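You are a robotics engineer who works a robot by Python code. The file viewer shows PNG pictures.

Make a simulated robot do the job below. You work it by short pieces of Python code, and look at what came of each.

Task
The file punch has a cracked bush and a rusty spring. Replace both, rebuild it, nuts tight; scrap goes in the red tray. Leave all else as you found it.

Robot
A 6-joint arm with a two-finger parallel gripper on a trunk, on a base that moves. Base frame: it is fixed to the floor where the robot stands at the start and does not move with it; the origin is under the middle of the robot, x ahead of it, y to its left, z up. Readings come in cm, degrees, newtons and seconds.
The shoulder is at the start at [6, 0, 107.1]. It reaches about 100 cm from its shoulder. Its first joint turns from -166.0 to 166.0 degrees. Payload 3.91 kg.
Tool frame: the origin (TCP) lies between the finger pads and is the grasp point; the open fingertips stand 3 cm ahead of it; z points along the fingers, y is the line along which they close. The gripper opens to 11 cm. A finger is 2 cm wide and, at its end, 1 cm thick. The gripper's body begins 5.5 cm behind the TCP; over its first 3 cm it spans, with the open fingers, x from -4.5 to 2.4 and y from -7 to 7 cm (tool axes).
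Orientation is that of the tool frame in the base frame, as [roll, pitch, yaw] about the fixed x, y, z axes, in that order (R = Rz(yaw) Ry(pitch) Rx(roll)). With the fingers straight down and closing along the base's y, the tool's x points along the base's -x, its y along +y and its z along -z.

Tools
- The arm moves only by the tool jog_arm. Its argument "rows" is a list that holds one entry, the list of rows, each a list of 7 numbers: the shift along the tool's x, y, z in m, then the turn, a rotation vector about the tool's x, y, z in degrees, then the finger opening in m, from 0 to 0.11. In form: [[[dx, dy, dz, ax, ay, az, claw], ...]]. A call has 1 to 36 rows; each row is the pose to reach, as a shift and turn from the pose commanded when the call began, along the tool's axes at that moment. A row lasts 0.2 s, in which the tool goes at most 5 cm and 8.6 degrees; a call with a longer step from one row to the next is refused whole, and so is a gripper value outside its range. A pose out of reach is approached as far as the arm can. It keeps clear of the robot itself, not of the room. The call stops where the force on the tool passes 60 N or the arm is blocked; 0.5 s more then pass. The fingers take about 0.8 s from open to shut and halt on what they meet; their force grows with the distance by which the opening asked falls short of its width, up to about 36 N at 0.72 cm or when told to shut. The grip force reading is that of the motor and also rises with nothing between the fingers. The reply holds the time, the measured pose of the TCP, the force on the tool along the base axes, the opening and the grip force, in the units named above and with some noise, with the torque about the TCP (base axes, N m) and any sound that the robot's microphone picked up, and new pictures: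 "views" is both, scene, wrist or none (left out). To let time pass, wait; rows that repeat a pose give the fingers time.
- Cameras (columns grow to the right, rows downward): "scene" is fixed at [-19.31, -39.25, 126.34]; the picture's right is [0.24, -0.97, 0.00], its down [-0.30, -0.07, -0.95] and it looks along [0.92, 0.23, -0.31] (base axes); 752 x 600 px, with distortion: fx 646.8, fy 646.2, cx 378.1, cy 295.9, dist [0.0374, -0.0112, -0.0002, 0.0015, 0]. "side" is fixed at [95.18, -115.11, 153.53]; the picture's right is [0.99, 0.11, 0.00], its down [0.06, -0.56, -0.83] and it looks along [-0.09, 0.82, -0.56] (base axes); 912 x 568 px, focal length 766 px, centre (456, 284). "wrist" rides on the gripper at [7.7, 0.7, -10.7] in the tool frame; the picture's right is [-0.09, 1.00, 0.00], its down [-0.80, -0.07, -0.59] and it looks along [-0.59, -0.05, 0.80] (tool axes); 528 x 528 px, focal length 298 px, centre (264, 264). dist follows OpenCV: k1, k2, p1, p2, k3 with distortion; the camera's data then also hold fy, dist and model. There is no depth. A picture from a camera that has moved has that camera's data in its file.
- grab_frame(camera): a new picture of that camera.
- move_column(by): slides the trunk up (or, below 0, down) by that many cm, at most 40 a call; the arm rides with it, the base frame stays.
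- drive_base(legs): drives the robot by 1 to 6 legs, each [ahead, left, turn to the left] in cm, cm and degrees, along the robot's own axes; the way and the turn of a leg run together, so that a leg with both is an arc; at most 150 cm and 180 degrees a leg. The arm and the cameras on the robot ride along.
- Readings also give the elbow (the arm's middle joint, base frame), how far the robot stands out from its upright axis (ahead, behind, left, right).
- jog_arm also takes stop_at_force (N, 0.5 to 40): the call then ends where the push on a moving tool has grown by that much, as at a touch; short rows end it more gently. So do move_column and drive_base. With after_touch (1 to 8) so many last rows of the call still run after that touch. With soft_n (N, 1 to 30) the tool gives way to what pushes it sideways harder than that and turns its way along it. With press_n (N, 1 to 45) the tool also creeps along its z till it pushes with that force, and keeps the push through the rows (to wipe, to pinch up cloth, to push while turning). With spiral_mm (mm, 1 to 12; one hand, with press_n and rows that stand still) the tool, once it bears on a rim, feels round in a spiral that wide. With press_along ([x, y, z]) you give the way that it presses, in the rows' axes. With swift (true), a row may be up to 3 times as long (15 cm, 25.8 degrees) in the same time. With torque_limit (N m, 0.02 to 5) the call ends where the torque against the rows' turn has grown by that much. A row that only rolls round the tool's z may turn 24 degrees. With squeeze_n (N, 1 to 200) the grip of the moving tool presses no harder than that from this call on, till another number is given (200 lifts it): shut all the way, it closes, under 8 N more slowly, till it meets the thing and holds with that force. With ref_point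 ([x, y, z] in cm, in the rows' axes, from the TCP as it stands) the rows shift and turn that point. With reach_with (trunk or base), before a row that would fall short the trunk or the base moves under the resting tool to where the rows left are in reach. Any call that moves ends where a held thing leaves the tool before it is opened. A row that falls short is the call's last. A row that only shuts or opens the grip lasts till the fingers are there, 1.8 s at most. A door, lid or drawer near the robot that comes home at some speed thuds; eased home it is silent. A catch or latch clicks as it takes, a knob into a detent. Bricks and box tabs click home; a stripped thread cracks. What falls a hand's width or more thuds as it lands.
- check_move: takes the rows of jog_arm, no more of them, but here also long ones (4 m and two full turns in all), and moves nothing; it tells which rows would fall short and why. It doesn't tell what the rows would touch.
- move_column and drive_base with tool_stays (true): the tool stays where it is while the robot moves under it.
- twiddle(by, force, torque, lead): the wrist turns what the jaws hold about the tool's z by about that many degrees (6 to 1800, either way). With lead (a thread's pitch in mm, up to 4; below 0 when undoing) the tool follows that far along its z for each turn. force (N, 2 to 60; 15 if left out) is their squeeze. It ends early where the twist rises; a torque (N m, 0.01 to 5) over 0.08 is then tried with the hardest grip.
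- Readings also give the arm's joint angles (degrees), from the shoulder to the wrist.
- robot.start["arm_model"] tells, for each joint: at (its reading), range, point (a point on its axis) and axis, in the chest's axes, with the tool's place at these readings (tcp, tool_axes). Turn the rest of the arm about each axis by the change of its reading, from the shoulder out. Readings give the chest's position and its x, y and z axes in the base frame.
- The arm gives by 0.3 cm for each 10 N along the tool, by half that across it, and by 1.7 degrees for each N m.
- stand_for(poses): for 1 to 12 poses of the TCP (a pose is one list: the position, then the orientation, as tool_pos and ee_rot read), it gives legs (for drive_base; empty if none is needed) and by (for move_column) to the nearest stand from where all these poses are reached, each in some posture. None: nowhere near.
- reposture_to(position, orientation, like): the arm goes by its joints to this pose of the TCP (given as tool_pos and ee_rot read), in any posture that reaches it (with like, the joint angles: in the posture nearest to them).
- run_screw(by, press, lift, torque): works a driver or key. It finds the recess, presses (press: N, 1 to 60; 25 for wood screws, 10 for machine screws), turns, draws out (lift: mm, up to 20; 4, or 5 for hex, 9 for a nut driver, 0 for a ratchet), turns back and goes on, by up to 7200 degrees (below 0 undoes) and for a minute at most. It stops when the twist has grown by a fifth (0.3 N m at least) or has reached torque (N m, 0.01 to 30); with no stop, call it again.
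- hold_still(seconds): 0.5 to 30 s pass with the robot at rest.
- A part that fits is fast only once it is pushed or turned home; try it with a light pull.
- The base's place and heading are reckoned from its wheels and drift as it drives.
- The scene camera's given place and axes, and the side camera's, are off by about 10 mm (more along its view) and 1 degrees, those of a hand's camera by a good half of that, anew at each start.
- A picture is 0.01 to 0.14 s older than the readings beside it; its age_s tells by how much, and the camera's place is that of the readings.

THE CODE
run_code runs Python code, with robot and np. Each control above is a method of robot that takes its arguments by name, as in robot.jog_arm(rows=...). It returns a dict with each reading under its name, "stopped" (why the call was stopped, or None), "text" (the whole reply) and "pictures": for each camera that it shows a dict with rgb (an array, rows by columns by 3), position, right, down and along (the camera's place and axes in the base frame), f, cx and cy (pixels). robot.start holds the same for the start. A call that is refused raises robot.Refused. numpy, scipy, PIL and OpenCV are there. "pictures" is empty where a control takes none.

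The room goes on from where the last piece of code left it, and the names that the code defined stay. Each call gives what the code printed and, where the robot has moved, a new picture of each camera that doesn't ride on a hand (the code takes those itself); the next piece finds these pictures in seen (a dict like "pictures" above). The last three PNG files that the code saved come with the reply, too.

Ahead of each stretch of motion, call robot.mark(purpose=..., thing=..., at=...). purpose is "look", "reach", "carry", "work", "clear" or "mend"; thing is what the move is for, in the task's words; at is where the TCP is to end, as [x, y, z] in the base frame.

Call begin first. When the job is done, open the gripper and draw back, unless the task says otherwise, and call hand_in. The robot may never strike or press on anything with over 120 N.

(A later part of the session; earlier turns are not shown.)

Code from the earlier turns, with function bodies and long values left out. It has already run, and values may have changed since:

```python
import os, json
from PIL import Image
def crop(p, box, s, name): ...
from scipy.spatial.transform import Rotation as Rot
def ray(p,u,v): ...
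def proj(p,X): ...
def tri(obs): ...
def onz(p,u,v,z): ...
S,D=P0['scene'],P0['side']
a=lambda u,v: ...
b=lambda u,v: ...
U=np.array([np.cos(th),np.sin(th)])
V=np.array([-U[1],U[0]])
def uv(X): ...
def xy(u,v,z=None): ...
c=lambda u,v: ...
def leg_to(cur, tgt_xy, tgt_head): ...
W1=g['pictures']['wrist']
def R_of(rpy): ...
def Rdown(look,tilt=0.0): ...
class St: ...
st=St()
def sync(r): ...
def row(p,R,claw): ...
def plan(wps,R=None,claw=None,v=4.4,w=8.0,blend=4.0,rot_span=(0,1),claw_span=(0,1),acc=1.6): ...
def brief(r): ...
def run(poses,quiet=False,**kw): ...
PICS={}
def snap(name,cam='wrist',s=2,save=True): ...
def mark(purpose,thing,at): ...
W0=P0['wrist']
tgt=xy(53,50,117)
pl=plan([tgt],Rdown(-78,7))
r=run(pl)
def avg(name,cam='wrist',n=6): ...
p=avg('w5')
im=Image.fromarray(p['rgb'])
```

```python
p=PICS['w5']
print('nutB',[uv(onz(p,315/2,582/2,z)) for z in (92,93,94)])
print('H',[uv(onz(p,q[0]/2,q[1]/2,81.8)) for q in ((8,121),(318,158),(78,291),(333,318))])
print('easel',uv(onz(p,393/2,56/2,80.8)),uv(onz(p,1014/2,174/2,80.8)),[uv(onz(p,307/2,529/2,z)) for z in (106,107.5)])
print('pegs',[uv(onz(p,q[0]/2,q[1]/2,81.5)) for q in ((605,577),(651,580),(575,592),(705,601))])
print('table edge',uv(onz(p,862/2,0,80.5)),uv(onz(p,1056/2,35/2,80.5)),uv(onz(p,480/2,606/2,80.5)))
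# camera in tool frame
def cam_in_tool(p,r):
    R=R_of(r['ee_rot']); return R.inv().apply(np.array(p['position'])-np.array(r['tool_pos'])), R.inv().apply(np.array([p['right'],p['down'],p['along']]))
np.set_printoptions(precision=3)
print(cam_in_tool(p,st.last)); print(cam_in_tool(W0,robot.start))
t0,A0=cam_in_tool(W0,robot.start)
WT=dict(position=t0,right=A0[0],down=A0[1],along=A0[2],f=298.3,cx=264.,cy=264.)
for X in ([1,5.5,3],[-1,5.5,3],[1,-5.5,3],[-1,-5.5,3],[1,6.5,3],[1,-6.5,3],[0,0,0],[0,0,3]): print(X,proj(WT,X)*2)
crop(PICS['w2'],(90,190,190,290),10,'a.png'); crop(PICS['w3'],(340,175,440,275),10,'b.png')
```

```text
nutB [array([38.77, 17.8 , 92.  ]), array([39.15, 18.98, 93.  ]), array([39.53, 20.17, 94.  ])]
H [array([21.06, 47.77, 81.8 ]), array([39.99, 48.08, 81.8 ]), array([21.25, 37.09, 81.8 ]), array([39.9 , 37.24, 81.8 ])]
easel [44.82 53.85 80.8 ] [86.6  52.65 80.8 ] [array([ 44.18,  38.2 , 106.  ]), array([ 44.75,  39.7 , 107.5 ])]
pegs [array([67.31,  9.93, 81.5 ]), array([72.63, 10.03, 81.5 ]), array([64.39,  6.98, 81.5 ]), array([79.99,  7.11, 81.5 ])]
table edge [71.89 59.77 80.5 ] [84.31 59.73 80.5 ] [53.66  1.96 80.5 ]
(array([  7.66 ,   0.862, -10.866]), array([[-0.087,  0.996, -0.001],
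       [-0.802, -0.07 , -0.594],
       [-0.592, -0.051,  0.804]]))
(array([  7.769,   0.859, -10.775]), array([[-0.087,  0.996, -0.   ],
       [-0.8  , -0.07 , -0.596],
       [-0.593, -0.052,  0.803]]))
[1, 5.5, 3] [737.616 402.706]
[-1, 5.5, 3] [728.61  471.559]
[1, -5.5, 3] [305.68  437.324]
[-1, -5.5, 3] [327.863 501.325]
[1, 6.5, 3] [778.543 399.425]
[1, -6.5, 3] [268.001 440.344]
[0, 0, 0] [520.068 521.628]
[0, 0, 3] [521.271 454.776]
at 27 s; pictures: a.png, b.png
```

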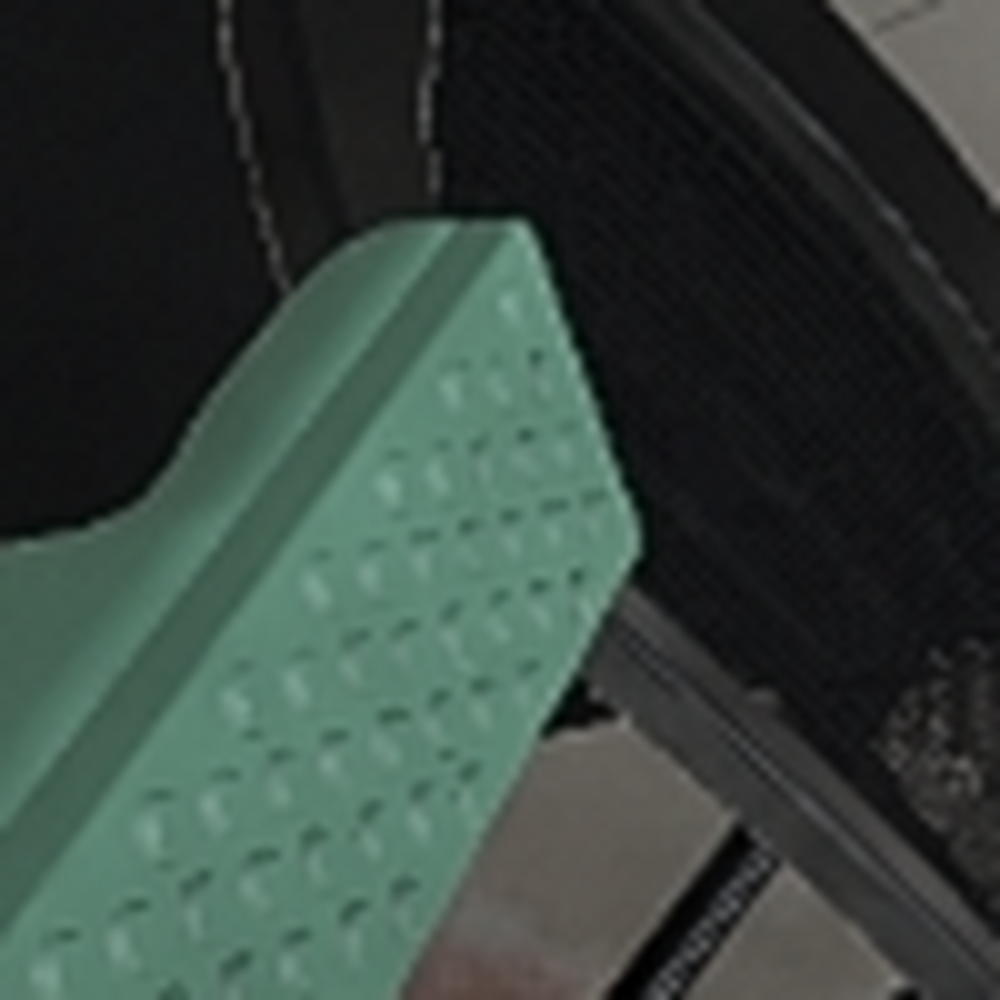

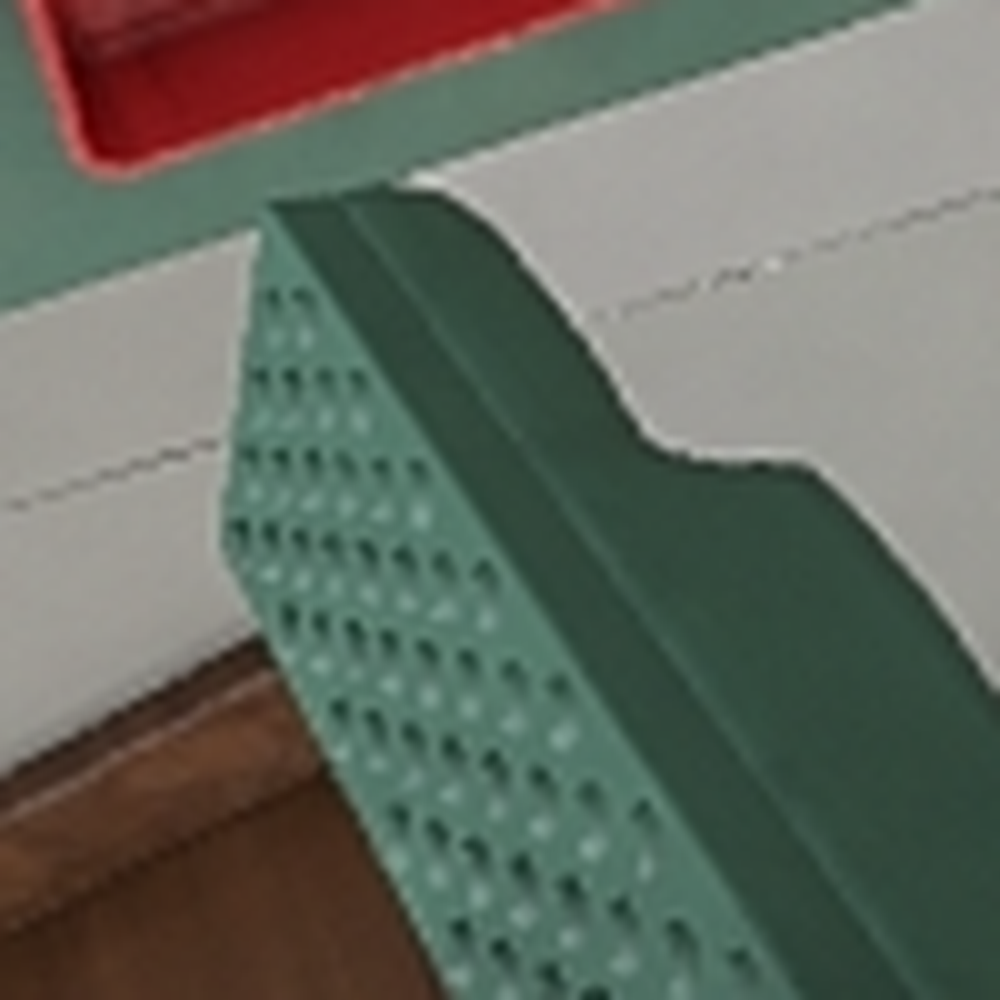

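```python
LOG={}
def snap(name,cam='wrist',s=2,save=True):
    p=robot.grab_frame(camera=cam)['pictures'][cam]; PICS[name]=p
    p['r']={k:st.last[k] for k in ('tool_pos','ee_rot','opening','joint angles','chest position')}; p['cmd']=(st.p.copy(),st.R)
    if save: Image.fromarray(p['rgb']).resize((p['rgb'].shape[1]*s,p['rgb'].shape[0]*s),Image.LANCZOS).rotate(0).save(name+'.png')
    return p
PICS['w5']['r']={k:st.last[k] for k in ('tool_pos','ee_rot','opening','joint angles','chest position')}; PICS['w5']['cmd']=(st.p.copy(),st.R)
tgt=xy(38.6,20.5,106); pl=plan([xy(40,27,117),tgt],Rdown(-90),claw=7.0,blend=6)
print(len(pl), robot.check_move(rows=[[row(*q) for q in pl]])['text'])
mark('reach','near nut',xy(38.6,17.6,95))
r=run(pl); print(r['joint angles'],r['elbow'],r['chest position']); p=snap('w6')
```

```text
12 every row is in reach
t 30.6 uvz [ 38.53   20.398 106.13 ] rot [180.0, 0.0, 55.5] F [-0.4, 1.7, -0.6] M [0.03, 0.03, 0.02] open 7.0 grip 0.2 stop: None {"joints allow a turn about the tool's z of": [170.0, -160.0], 'stops so far': 1}
[5.3, 45.2, 0.0, 60.1, 0.1, 74.6, -4.8] [111.23, -18.29, 140.81] [131.33, 7.6, 107.08]
at 31 s; pictures: scene, side, w6.png
```

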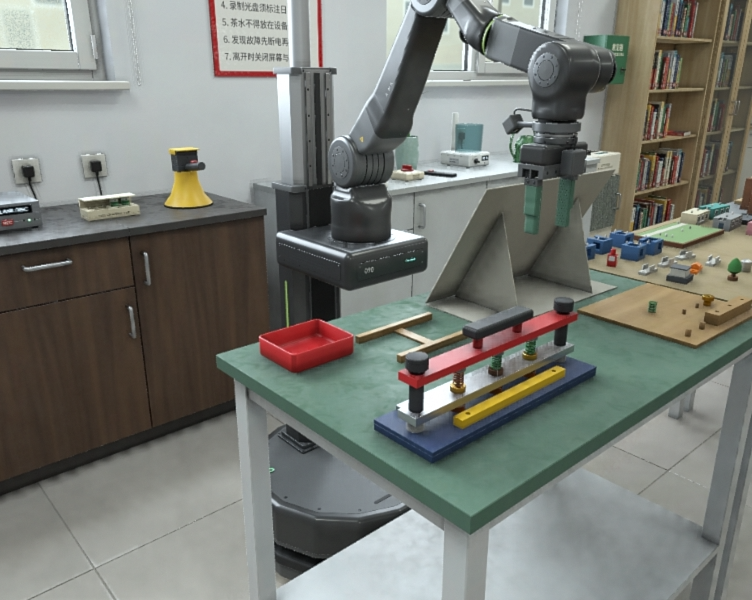

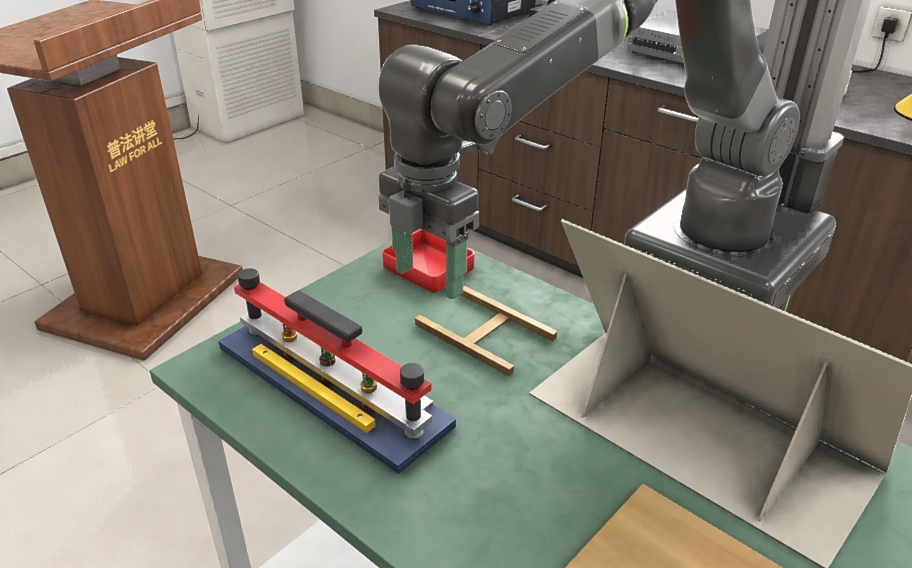

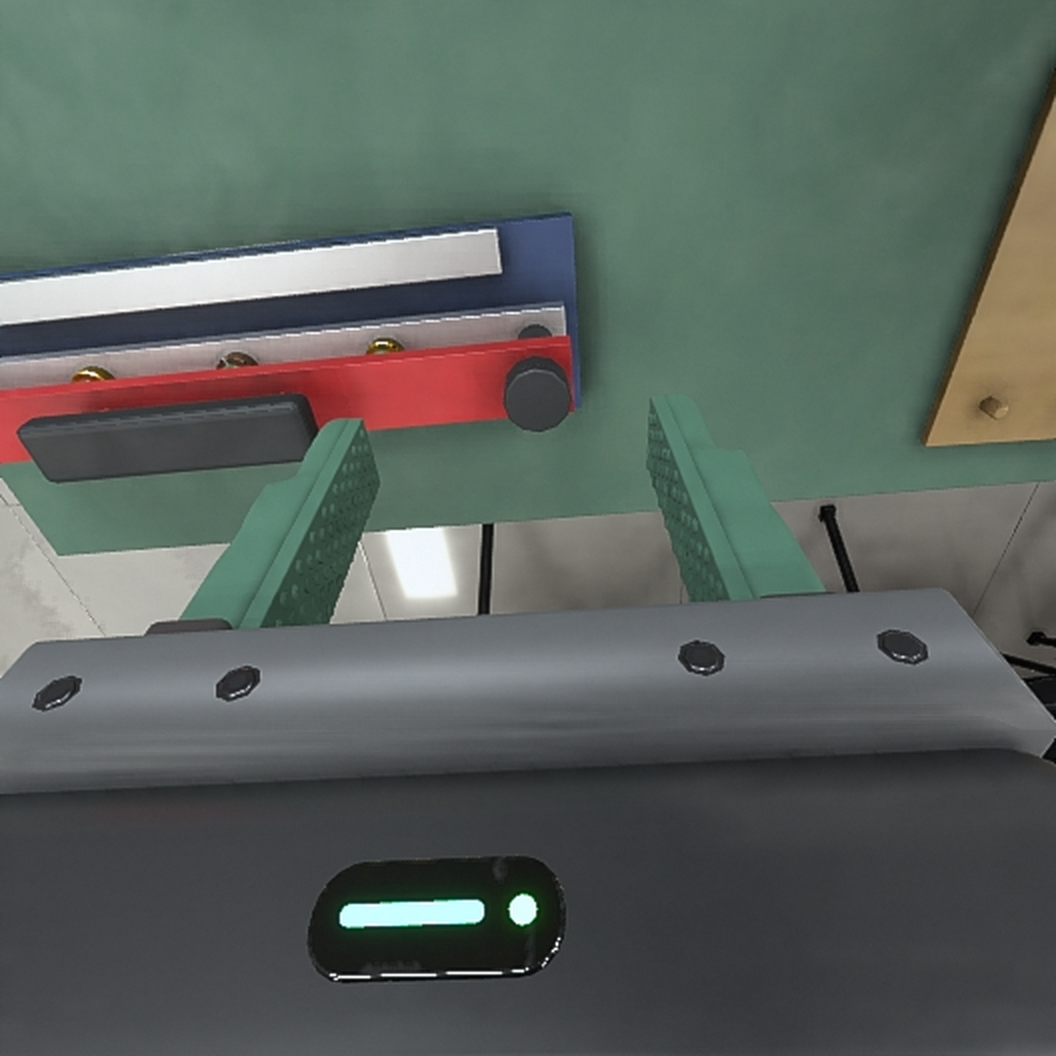

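```python
from PIL import ImageDraw
def zoom(p,cx,cy,h=20,s=12,marks=(),gamma=1.0):
    rgb=p['rgb']
    if gamma!=1.0: rgb=np.clip((rgb/255.)**gamma*255,0,255).astype(np.uint8)
    x0,y0=int(round(cx-h)),int(round(cy-h))
    im=Image.fromarray(rgb).crop((x0,y0,x0+2*h,y0+2*h)).resize((2*h*s,2*h*s),Image.BICUBIC); d=ImageDraw.Draw(im)
    step=5 if h<=25 else 10
    for x in range(x0,x0+2*h):
        if x%step==0: d.line([((x-x0)*s,0),((x-x0)*s,8)],fill=(255,255,0)); d.text(((x-x0)*s+2,8),str(x),fill=(255,255,0))
    for y in range(y0,y0+2*h):
        if y%step==0: d.line([(0,(y-y0)*s),(8,(y-y0)*s)],fill=(255,255,0)); d.text((10,(y-y0)*s-5),str(y),fill=(255,255,0))
    for m in marks:
        m=np.atleast_2d(m)
        for q in m:
            X,Y=(q[0]-x0)*s,(q[1]-y0)*s
            if len(m)==1: d.line([(X-6,Y),(X+6,Y)],fill=(255,0,255)); d.line([(X,Y-6),(X,Y+6)],fill=(255,0,255))
            else: d.ellipse([X-1,Y-1,X+1,Y+1],fill=(0,255,255))
    return im
def sheet(ims,name,cols=3):
    w=max(i.width for i in ims);h=max(i.height for i in ims);rows=(len(ims)+cols-1)//cols
    S_=Image.new('RGB',(w*cols,h*rows))
    for k,i in enumerate(ims): S_.paste(i,(w*(k%cols),h*(k//cols)))
    S_.save(name)
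for n in ('w5','w6'):
    p=PICS[n]; cp,cR=p['cmd']
    print(n,cam_in_tool(p,p['r']), cR.inv().apply(p['position']-cp), cR.inv().apply(np.array([p['right'],p['down'],p['along']])))
g=robot.grab_frame(camera='wrist'); print(g.keys(), g['pictures']['wrist']['position'], np.abs(g['pictures']['wrist']['rgb'].astype(int)-PICS['w6']['rgb']).mean())
print(os.listdir('pics')[-6:])
p=PICS['w6']
sheet([zoom(p,269,198,25,9,gamma=0.7),zoom(p,183,225,25,9),zoom(p,328,214,25,9),zoom(p,270,120,25,9),zoom(p,478,210,25,9),zoom(p,30,270,25,9)],'a.png')
p=PICS['w5']
sheet([zoom(p,158,288,25,9,gamma=0.7),zoom(p,300,285,25,9),zoom(p,20,65,25,9),zoom(p,150,85,25,9),zoom(p,45,150,25,9),zoom(p,160,160,25,9)],'b.png')
Image.fromarray(PICS['w4']['rgb']).resize((1056,1056),Image.LANCZOS).save('c.png')
```

```text
w5 (array([  7.66 ,   0.862, -10.866]), array([[-0.087,  0.996, -0.001],
       [-0.802, -0.07 , -0.594],
       [-0.592, -0.051,  0.804]])) [  7.605   0.834 -10.646] [[-0.086  0.996  0.001]
 [-0.802 -0.068 -0.594]
 [-0.592 -0.051  0.804]]
w6 (array([  7.815,   0.708, -10.73 ]), array([[-0.09 ,  0.996,  0.   ],
       [-0.801, -0.072, -0.595],
       [-0.592, -0.053,  0.804]])) [  7.714   0.627 -10.86 ] [[-0.088  0.996  0.   ]
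 [-0.801 -0.071 -0.594]
 [-0.592 -0.053  0.804]]
dict_keys(['stopped', 'text', 'taken', 'pictures']) [ 89.81 -34.13 116.86] 11.415541542317111
['008_scene.json', '010_wrist.json', '001_scene.json', '013_wrist.json', '000_side.png', '012_scene.json']
at 31 s; pictures: a.png, b.png, c.png
```

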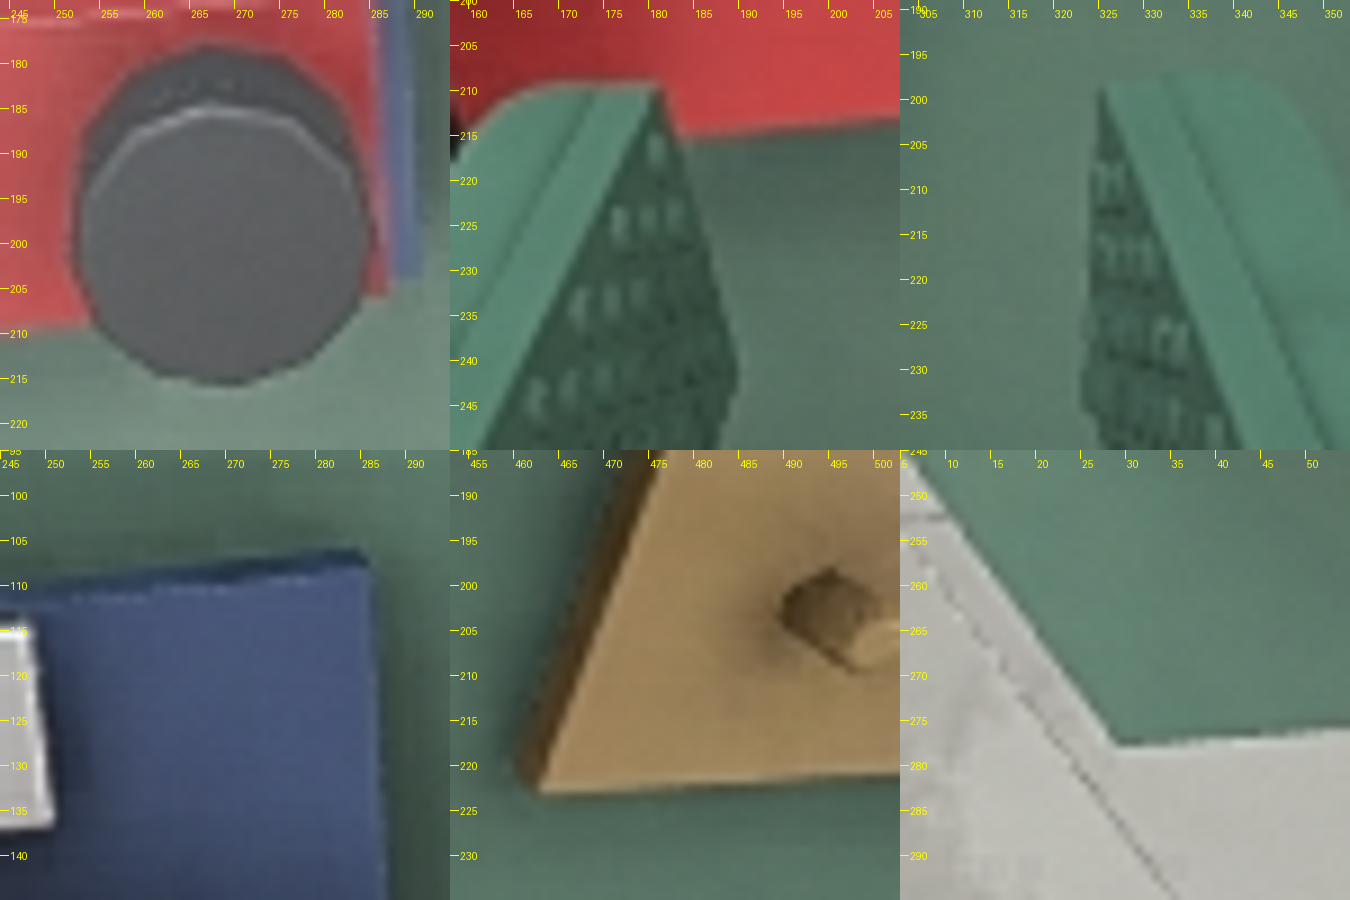

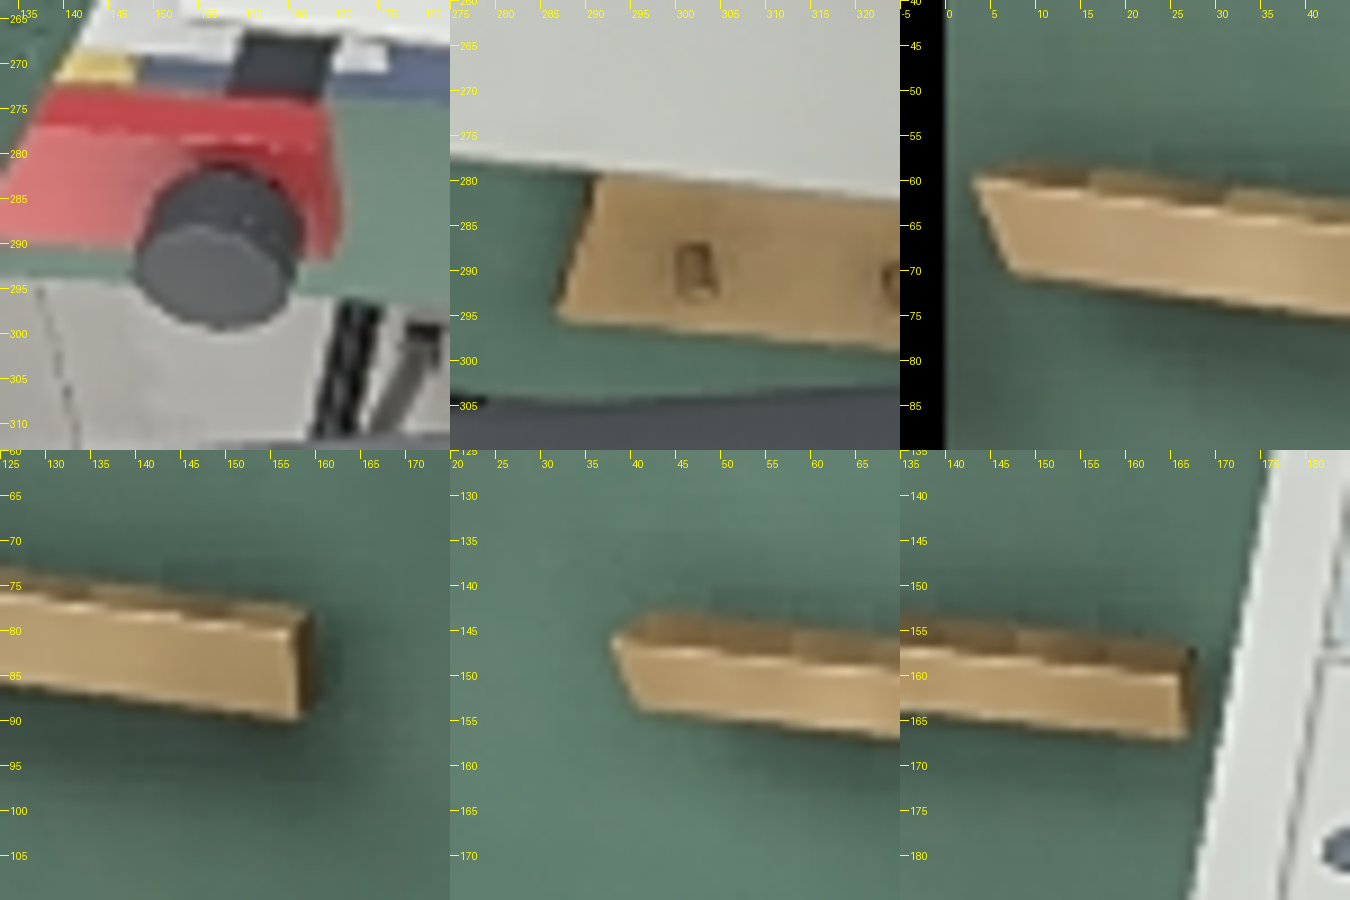

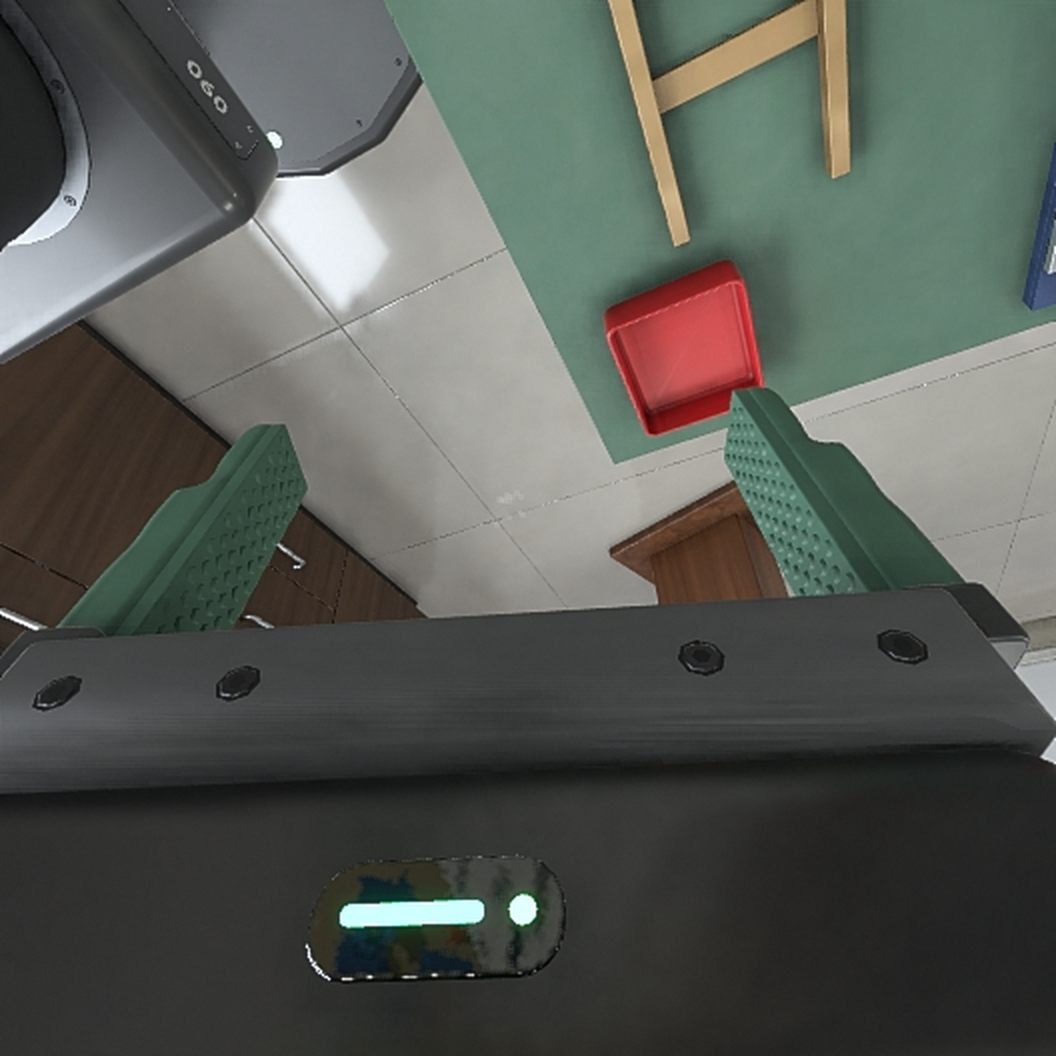

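```python
p=PICS['w4']
sheet([zoom(p,340,120,15,14),zoom(p,420,86,15,14),zoom(p,513,150,15,14),zoom(p,308,230,15,14),zoom(p,171,163,15,14),zoom(p,307,275,15,14)],'a.png')
Dn=avg('D0','side',4); Sn=avg('S0','scene',4)
sheet([zoom(Dn,417,320,15,11),zoom(Dn,511,369,15,11),zoom(Dn,463,290,15,11),zoom(Dn,554,334,15,11),zoom(Dn,151,371,15,11),zoom(Dn,455,423,15,11),zoom(Dn,412,373,15,11),zoom(Dn,248,276,15,11),zoom(Dn,398,467,15,11),zoom(Dn,219,342,15,11),zoom(Dn,643,486,15,11),zoom(Dn,561,221,15,11)],'b.png',4)
sheet([zoom(Sn,399,357,15,11),zoom(Sn,358,337,15,11),zoom(Sn,429,315,15,11),zoom(Sn,470,519,15,11),zoom(Sn,217,356,15,11),zoom(Sn,375,421,15,11),zoom(Sn,564,302,15,11),zoom(Sn,417,358,15,11),zoom(Sn,596,368,15,11),zoom(Sn,432,455,15,11),zoom(Sn,579,310,15,11),zoom(Sn,694,340,15,11)],'c.png',4)
```

```text
at 31 s; pictures: a.png, b.png, c.png
```

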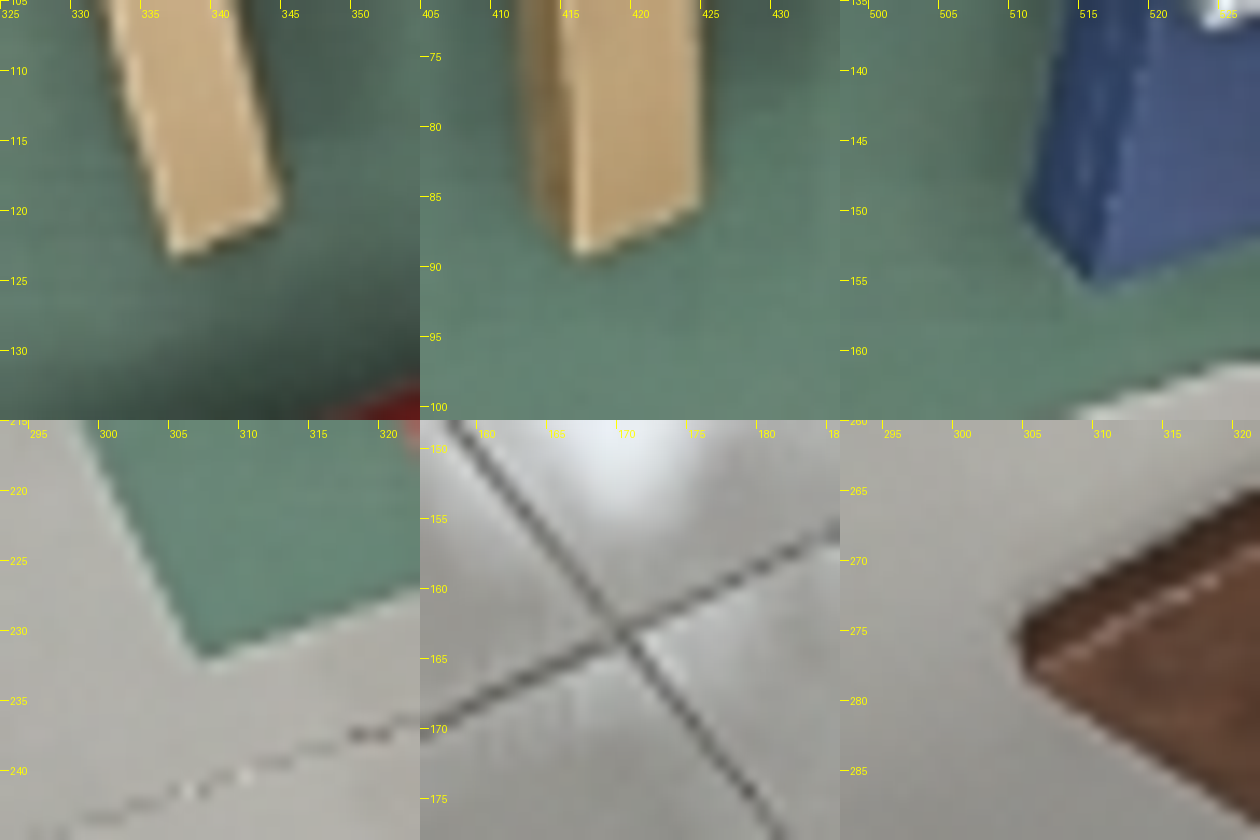

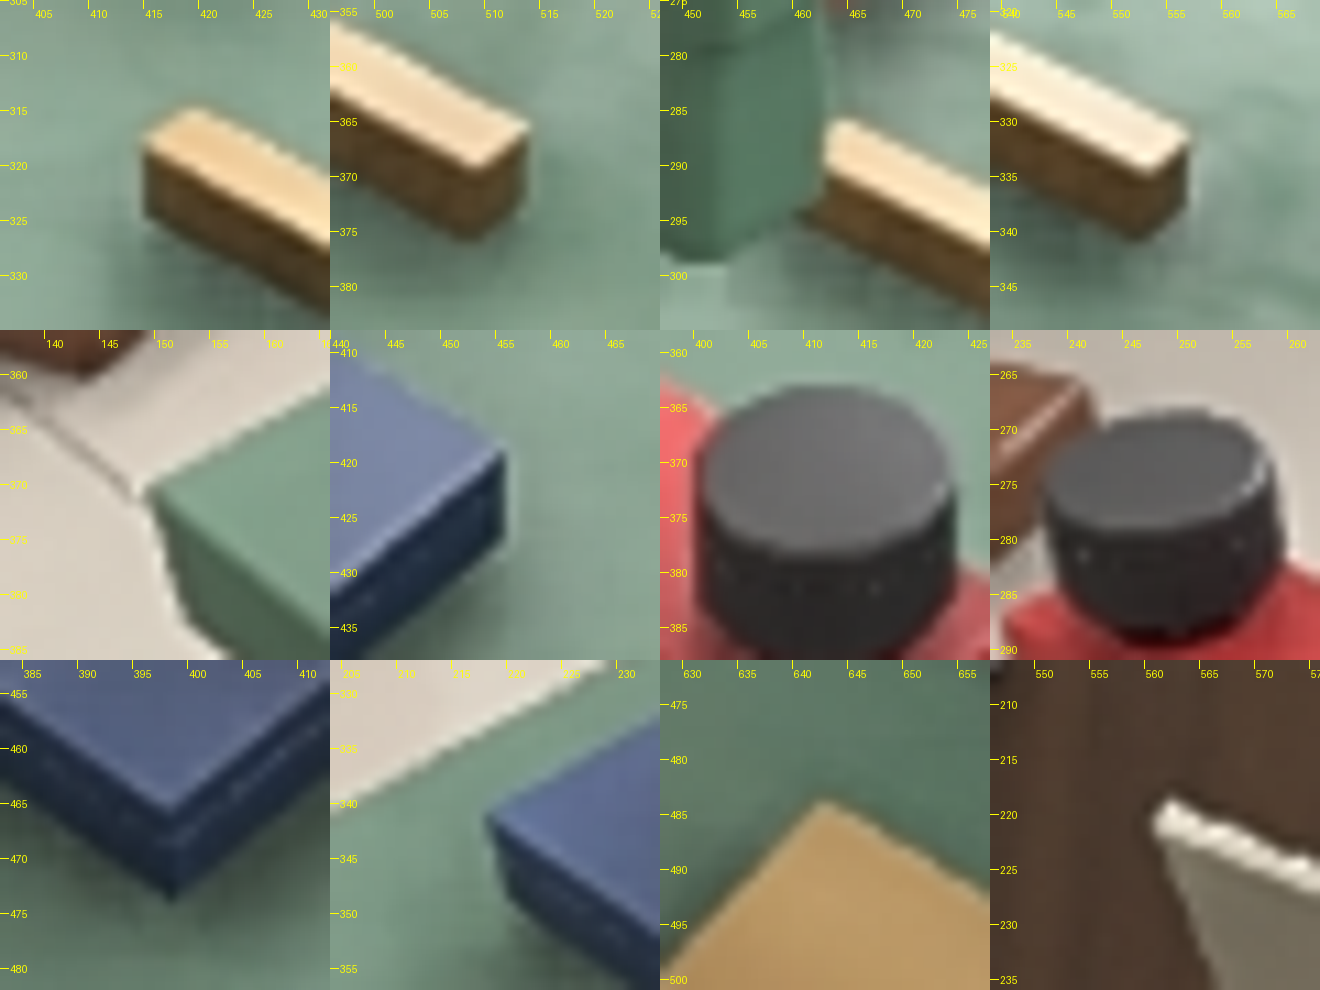

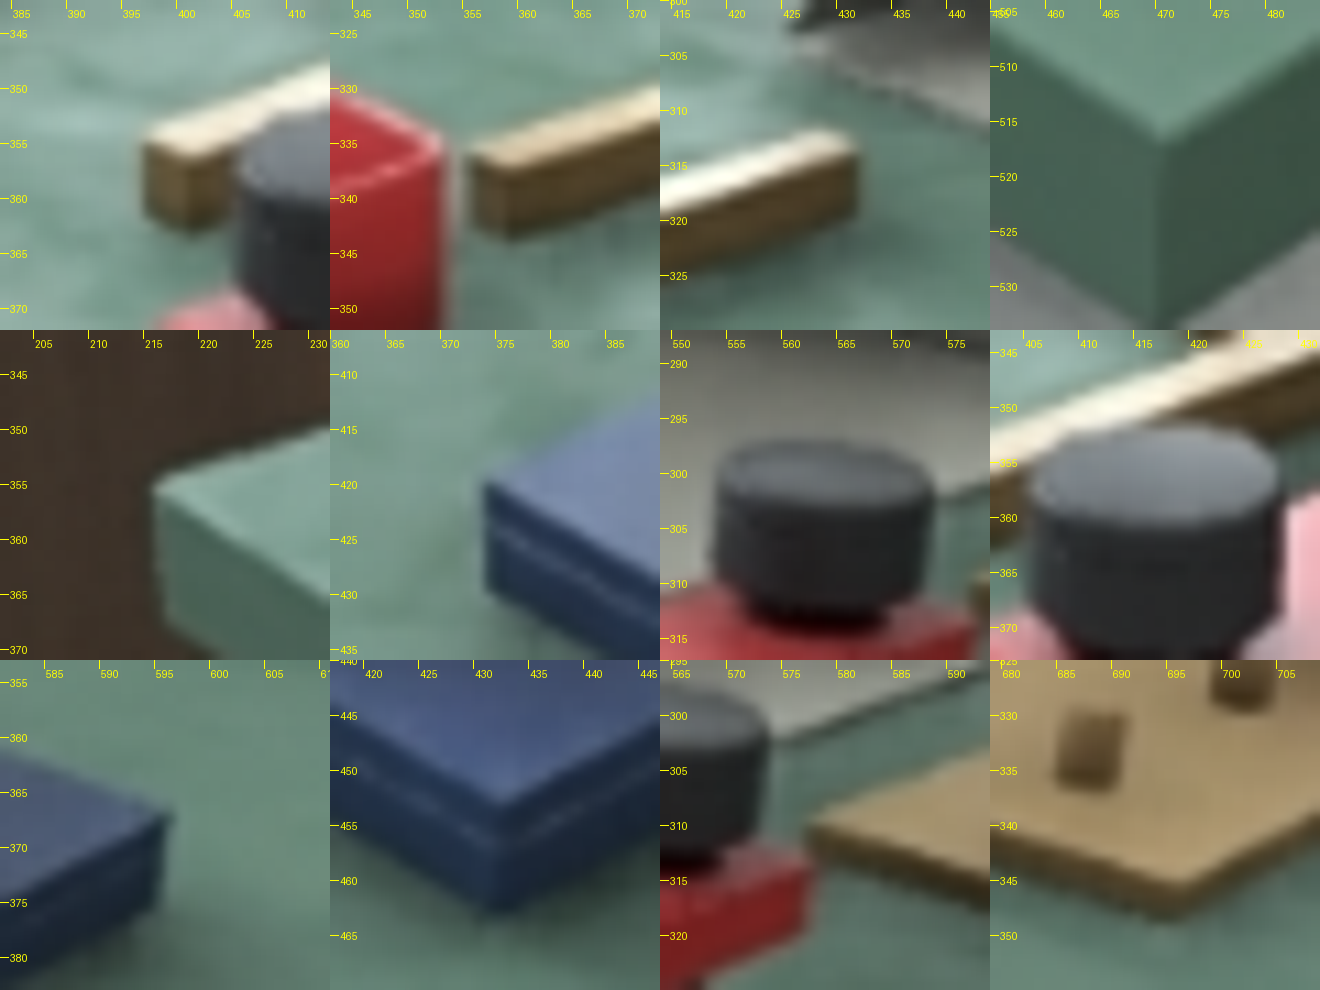

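```python
from scipy.optimize import least_squares
A_nom=np.array([[-0.087,0.996,0.0],[-0.801,-0.070,-0.595],[-0.592,-0.052,0.804]]); u_,s_,v_=np.linalg.svd(A_nom); A_nom=u_@v_
t_nom=np.array([7.73,0.74,-10.74])
def camM(p):
    M=np.array([p['right'],p['down'],p['along']],float); u_,s_,v_=np.linalg.svd(M); return u_@v_
def toolpose(p):
    Rt=camM(p).T@A_nom; return np.array(p['position'])-Rt@t_nom, Rt
def wcam(p,e,d=np.zeros(6)):
    tp,Rt=toolpose(p); tp=tp+d[:3]; Rt=Rot.from_rotvec(d[3:],degrees=True).as_matrix()@Rt
    A=A_nom@Rot.from_rotvec(e[3:6],degrees=True).as_matrix().T; M=A@Rt.T
    return dict(position=tp+Rt@(t_nom+e[:3]),right=M[0],down=M[1],along=M[2],f=298.3,cx=264.,cy=264.,rgb=p.get('rgb'))
def tcam(e):
    A=A_nom@Rot.from_rotvec(e[3:6],degrees=True).as_matrix().T
    return dict(position=t_nom+e[:3],right=A[0],down=A[1],along=A[2],f=298.3,cx=264.,cy=264.)
def fcam(p,e):
    M=camM(p)@Rot.from_rotvec(e[3:6],degrees=True).as_matrix().T
    q=dict(p); q.update(position=np.array(p['position'])+e[:3],right=M[0],down=M[1],along=M[2]); return q
def fproj(p,X):
    X=np.atleast_2d(X)-p['position']; z=X@p['along']; x=X@p['right']/z; y=X@p['down']/z
    if 'dist' in p:
        k1,k2,p1,p2,k3=p['dist']; r2=x*x+y*y; g=1+k1*r2+k2*r2*r2
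        x,y=x*g+2*p1*x*y+p2*(r2+2*x*x), y*g+p1*(r2+2*y*y)+2*p2*x*y
    return np.stack([p['cx']+p['f']*x,p['cy']+p.get('fy',p['f'])*y],1).squeeze()
OBS={'w4':{'H2ap':(337.0,123.9),'H2am':(345.4,120.6),'H1ap':(415.8,89.6),'H1am':(425.2,85.7),'bAp':(515.8,155.8),'T2':(307.2,232.2)},
'w5':{'H2ap':(3.0,59.6),'H2am':(7.5,70.2),'H2bp':(157.3,79.8),'H2bm':(158.3,90.0),'H1ap':(37.8,146.0),'H1am':(41.0,153.8),'H1bp':(165.8,159.8),'H1bm':(166.8,167.2),'nutB':(156.0,293.7),'Bm':(286.6,295.3),'peg1':(303.0,292.0)},
'w6':{'nutB':(268.6,200.2),'bBp':(285.6,107.8),'bBm':(290.6,203.8),'Bm':(462.6,223.2),'T1':(29.0,278.0),'peg1':(499.5,206.5)},
'D':{'H1am':(414.0,317.3),'H1ap':(418.8,314.4),'H1bm':(509.2,369.4),'H1bp':(514.2,365.6),'H2ap':(463.6,285.4),'H2bm':(553.3,334.8),'H2bp':(557.3,331.3),'T1':(149.2,370.0),'bBp':(456.0,418.8),'nutB':(412.2,370.6),'nutA':(247.6,273.7),'bBm':(398.2,465.8),'bAm':(218.0,341.0),'Bp':(642.4,483.6)},
'S':{'H1ap':(396.8,354.6),'H1am':(401.3,356.2),'H2ap':(355.4,336.0),'H2am':(359.3,337.3),'H2bp':(428.5,311.6),'H2bm':(432.2,313.4),'T1':(470.6,517.0),'T2':(214.8,355.3),'bAp':(373.7,419.8),'nutB':(564.0,300.0),'nutA':(416.9,356.4),'bBm':(596.6,366.8),'bAm':(432.3,452.9),'Bp':(577.2,309.8),'Bm':(696.4,345.3),'peg1':(688.3,330.2)}}
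FING=[(11.0,[(142.5,212.2),(154.2,244.0),(366.5,195.3),(362.0,229.8)]),(7.0,[(181.4,209.2),(190.2,241.5),(325.2,198.3),(323.0,232.8)])]
SAMEZ=[['H2ap','H2am','H2bp','H2bm','H1ap','H1am','H1bp','H1bm'],['bAp','bAm','bBp','bBm'],['T1','T2'],['nutA','nutB'],['Bm','Bp']]
CAL=dict(e=np.zeros(6),S=np.r_[0.7*U+2.3*V,0,0,0,0],D=np.r_[0.7*U+2.3*V,0,0,0,0],d={},X={})
def BA(sp=0.06,sr=0.05,verbose=True):
    ws=[k for k in OBS if k not in 'SD']; names=sorted({n for o in OBS.values() for n in o})
    def cams(x):
        c={'S':fcam(S,x[6:12]),'D':fcam(D,x[12:18])}
        for i,w in enumerate(ws): c[w]=wcam(PICS[w],x[:6],x[20+6*i:26+6*i])
        return c
    x0=np.r_[CAL['e'],CAL['S'],CAL['D'],1.0,0.0,np.zeros(6*len(ws))]; c=cams(x0); o=len(x0)
    X0=[CAL['X'][n] if n in CAL['X'] else tri([(c[k],OBS[k][n]) for k in OBS if n in OBS[k]])[0] for n in names]
    x0=np.r_[x0,np.ravel(X0)]; idx={n:i for i,n in enumerate(names)}
    def res(x,det=False):
        c=cams(x); X=x[o:].reshape(-1,3); R=[]; dd={}
        for k,ob in OBS.items():
            e=np.atleast_2d(fproj(c[k],X[[idx[n] for n in ob]]))-np.array(list(ob.values())); R.append(e.ravel()/0.4); dd[k]=dict(zip(ob,e.round(1).tolist()))
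        tc=tcam(x[:6]); w=x[18]
        for op,q in FING:
            h=op/2+x[19]; e=fproj(tc,np.array([[w,-h,3],[-w,-h,3],[w,h,3],[-w,h,3]]))-np.array(q); R.append(e.ravel()/0.4); dd[op]=e.round(1).tolist()
        for g in SAMEZ:
            z=X[[idx[n] for n in g],2]; R.append((z-z.mean())/0.02)
        R+= [x[:3]/0.6,x[3:6]/0.6,x[6:9]/4,x[9:12]/1.5,x[12:15]/4,x[15:18]/1.5,[(x[18]-1)/0.1,x[19]/0.03]]
        dp=x[20:o].reshape(-1,6); R+=[dp[:,:3].ravel()/sp,dp[:,3:].ravel()/sr]
        return dd if det else np.concatenate(R)
    s=least_squares(res,x0,loss='soft_l1',f_scale=2); x=s.x
    CAL.update(e=x[:6],S=x[6:12],D=x[12:18],d={w:x[20+6*i:26+6*i] for i,w in enumerate(ws)},X=dict(zip(names,x[o:].reshape(-1,3))))
    sd=np.sqrt(np.diag(np.linalg.inv(s.jac.T@s.jac)))
    if verbose:
        print('cost',s.cost,len(s.fun)-len(x)); print('e',x[:6],'sd',sd[:6],'finger',x[18:20]); print('S',x[6:12],'D',x[12:18])
        for w in ws: print(w,CAL['d'][w])
        for k,v in res(x,True).items(): print(k,v)
        for n in names: print(n,uv(CAL['X'][n]),sd[o+3*idx[n]:o+3*idx[n]+3])
BA()
```

```text
cost 16.5436485739659 83
e [-0.488  0.335  0.203 -0.037 -0.055 -0.342] sd [0.055 0.034 0.06  0.086 0.108 0.1  ] finger [0.958 0.032]
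S [ 0.372  0.145 -0.715 -0.424  0.556  0.543] D [ 1.804  0.329  0.01   0.377 -0.258  0.542]
w4 [-0.034 -0.003  0.01   0.004  0.019 -0.014]
w5 [ 0.003  0.013  0.024  0.009  0.012 -0.015]
w6 [ 0.03  -0.01  -0.034 -0.003 -0.027  0.014]
w4 {'H2ap': [0.6, -0.2], 'H2am': [-0.1, -0.3], 'H1ap': [0.2, 0.2], 'H1am': [-0.1, 0.1], 'bAp': [-0.2, 0.1], 'T2': [-0.0, 0.3]}
w5 {'H2ap': [-0.1, -0.0], 'H2am': [-0.2, 0.1], 'H2bp': [0.1, 0.1], 'H2bm': [0.2, -0.2], 'H1ap': [-0.0, 0.1], 'H1am': [-0.2, -0.1], 'H1bp': [0.2, -0.0], 'H1bm': [0.1, -0.1], 'nutB': [0.0, 0.0], 'Bm': [0.1, -0.0], 'peg1': [-0.4, 0.2]}
w6 {'nutB': [-0.0, 0.0], 'bBp': [0.0, 0.1], 'bBm': [-0.0, 0.1], 'Bm': [0.0, 0.1], 'T1': [0.2, -0.2], 'peg1': [0.0, -0.4]}
D {'H1am': [0.0, 0.5], 'H1ap': [0.2, 0.2], 'H1bm': [-0.1, 0.1], 'H1bp': [-0.1, -0.2], 'H2ap': [0.4, 0.1], 'H2bm': [-0.3, -0.3], 'H2bp': [0.1, -0.2], 'T1': [-0.2, -0.0], 'bBp': [0.1, -0.2], 'nutB': [0.0, 0.2], 'nutA': [-0.1, 0.0], 'bBm': [0.1, 0.0], 'bAm': [0.0, -0.2], 'Bp': [-0.0, 0.0]}
S {'H1ap': [-0.1, -0.3], 'H1am': [0.3, 0.2], 'H2ap': [-0.5, -0.4], 'H2am': [-0.2, 0.1], 'H2bp': [-0.2, 0.3], 'H2bm': [0.3, -0.0], 'T1': [-0.1, -0.0], 'T2': [0.2, 0.0], 'bAp': [0.2, 0.2], 'nutB': [-0.2, -0.0], 'nutA': [-0.0, -0.1], 'bBm': [-0.1, 0.1], 'bAm': [0.1, 0.1], 'Bp': [-0.0, -0.1], 'Bm': [-0.2, 0.1], 'peg1': [0.4, -0.1]}
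11.0 [[-0.1, -0.0], [-0.3, 0.3], [-0.0, -0.1], [-0.0, -0.1]]
7.0 [[0.3, -0.0], [0.3, 0.2], [-0.5, 0.1], [0.3, -0.4]]
Bm [65.169  5.674 80.42 ] [0.111 0.172 0.196]
Bp [65.432 29.672 80.419] [0.106 0.124 0.196]
H1am [21.159 34.828 81.047] [0.117 0.076 0.188]
H1ap [21.134 36.    81.035] [0.116 0.076 0.188]
H1bm [40.209 35.045 81.043] [0.081 0.078 0.188]
H1bp [40.181 36.254 81.039] [0.08  0.076 0.188]
H2am [21.038 45.888 81.042] [0.106 0.08  0.188]
H2ap [21.006 47.051 81.036] [0.105 0.082 0.188]
H2bm [40.096 46.089 81.039] [0.074 0.064 0.188]
H2bp [40.088 47.256 81.04 ] [0.073 0.063 0.188]
T1 [-0.254  0.778 79.574] [0.254 0.129 0.203]
T2 [-0.893 58.599 79.57 ] [0.164 0.161 0.204]
bAm [ 3.58  10.44  81.409] [0.221 0.122 0.196]
bAp [ 3.349 21.277 81.414] [0.209 0.114 0.196]
bBm [41.658 10.995 81.412] [0.102 0.11  0.196]
bBp [41.458 22.047 81.407] [0.08  0.08  0.197]
nutA [ 5.946 15.946 91.906] [0.202 0.114 0.17 ]
nutB [39.095 16.498 91.911] [0.091 0.088 0.168]
peg1 [68.228  8.588 81.646] [0.116 0.175 0.201]
at 31 s; pictures: none, as the robot has not moved
```

```python
def cam(n):
    if n=='S': return fcam(PICS['S0'],CAL['S'])
    if n=='D': return fcam(PICS['D0'],CAL['D'])
    return wcam(PICS[n],CAL['e'],CAL['d'].get(n,np.zeros(6)))
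def circ(c,r,z=None,n=48):
    c=np.array(c,float).copy()
    if z is not None: c[2]=z
    t=np.linspace(0,2*np.pi,n,endpoint=False); return c+np.stack([r*np.cos(t),r*np.sin(t),0*t],1)
def zat(cm,X,h,s,marks3=(),gamma=0.8):
    q=fproj(cm,X); return zoom(cm,q[0],q[1],h,s,[fproj(cm,m) for m in marks3],gamma)
NB,NA=CAL['X']['nutB'],CAL['X']['nutA']
mk=[circ(NB,1.5),circ(NB,1.5,NB[2]-1.5)]
sheet([zat(cam(n),NB-[0,0,1.5],25,9,mk) for n in ('w6','w5','S','D')],'a.png',2)
Sc,Dc=cam('S'),cam('D')
for n,(s,d) in {'barA_m_top':(a(293,545),b(156,167)),'barB_m_top':(a(1088,213),b(962,663)),'barA_m_bot':(a(290,592),b(160,193)),'barB_m_bot':(a(1086,249),b(962,692)),'plateA_m':(a(277,743),b(179,304)),'plateB_m':(a(1069,375),b(964,809))}.items():
    X,e=tri([(Sc,s),(Dc,d)]); print(n,uv(X),e)
zb=80.42
for n,s in {'spring':c(553,733),'peg1':c(744,739),'peg2':c(822,702),'bush':c(884,690),'tp1':c(768,873),'tp2':c(850,830),'rack0':c(940,812),'rack1':c(866,790)}.items(): print(n,uv(onz(Sc,*s,zb)))
for z in (82,82.5,83): print(z,[uv(onz(Sc,*c(*s),z)) for s in ((942,727),(1018,691),(1092,656),(945,757))])
crop(PICS['S0'],(630,280,752,350),11,'b.png')
crop(PICS['S0'],(435,335,555,405),11,'c.png')
```

```text
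barA_m_top [ 4.628 14.233 89.781] [0.01, 0.01]
barB_m_top [40.881 14.881 89.769] [0.04, 0.04]
barA_m_bot [ 4.495 14.229 88.596] [0.09, 0.09]
barB_m_bot [40.838 14.844 88.617] [0.03, 0.03]
plateA_m [ 4.403 14.313 84.156] [0.08, 0.08]
plateB_m [40.764 14.868 84.195] [0.02, 0.02]
spring [75.672 19.099 80.42 ]
peg1 [79.96  14.709 80.42 ]
peg2 [85.657 14.7   80.42 ]
bush [88.531 13.884 80.42 ]
tp1 [68.692  8.733 80.42 ]
tp2 [74.23   8.729 80.42 ]
rack0 [77.983  7.596 80.42 ]
rack1 [78.193  9.972 80.42 ]
82 [array([81.513,  9.279, 82.   ]), array([87.056,  9.178, 82.   ]), array([92.727,  9.073, 82.   ]), array([78.702,  8.008, 82.   ])]
82.5 [array([80.035,  8.741, 82.5  ]), array([85.514,  8.641, 82.5  ]), array([91.12 ,  8.538, 82.5  ]), array([77.256,  7.485, 82.5  ])]
83 [array([78.556,  8.204, 83.   ]), array([83.971,  8.105, 83.   ]), array([89.513,  8.003, 83.   ]), array([75.81 ,  6.962, 83.   ])]
at 31 s; pictures: a.png, b.png, c.png
```

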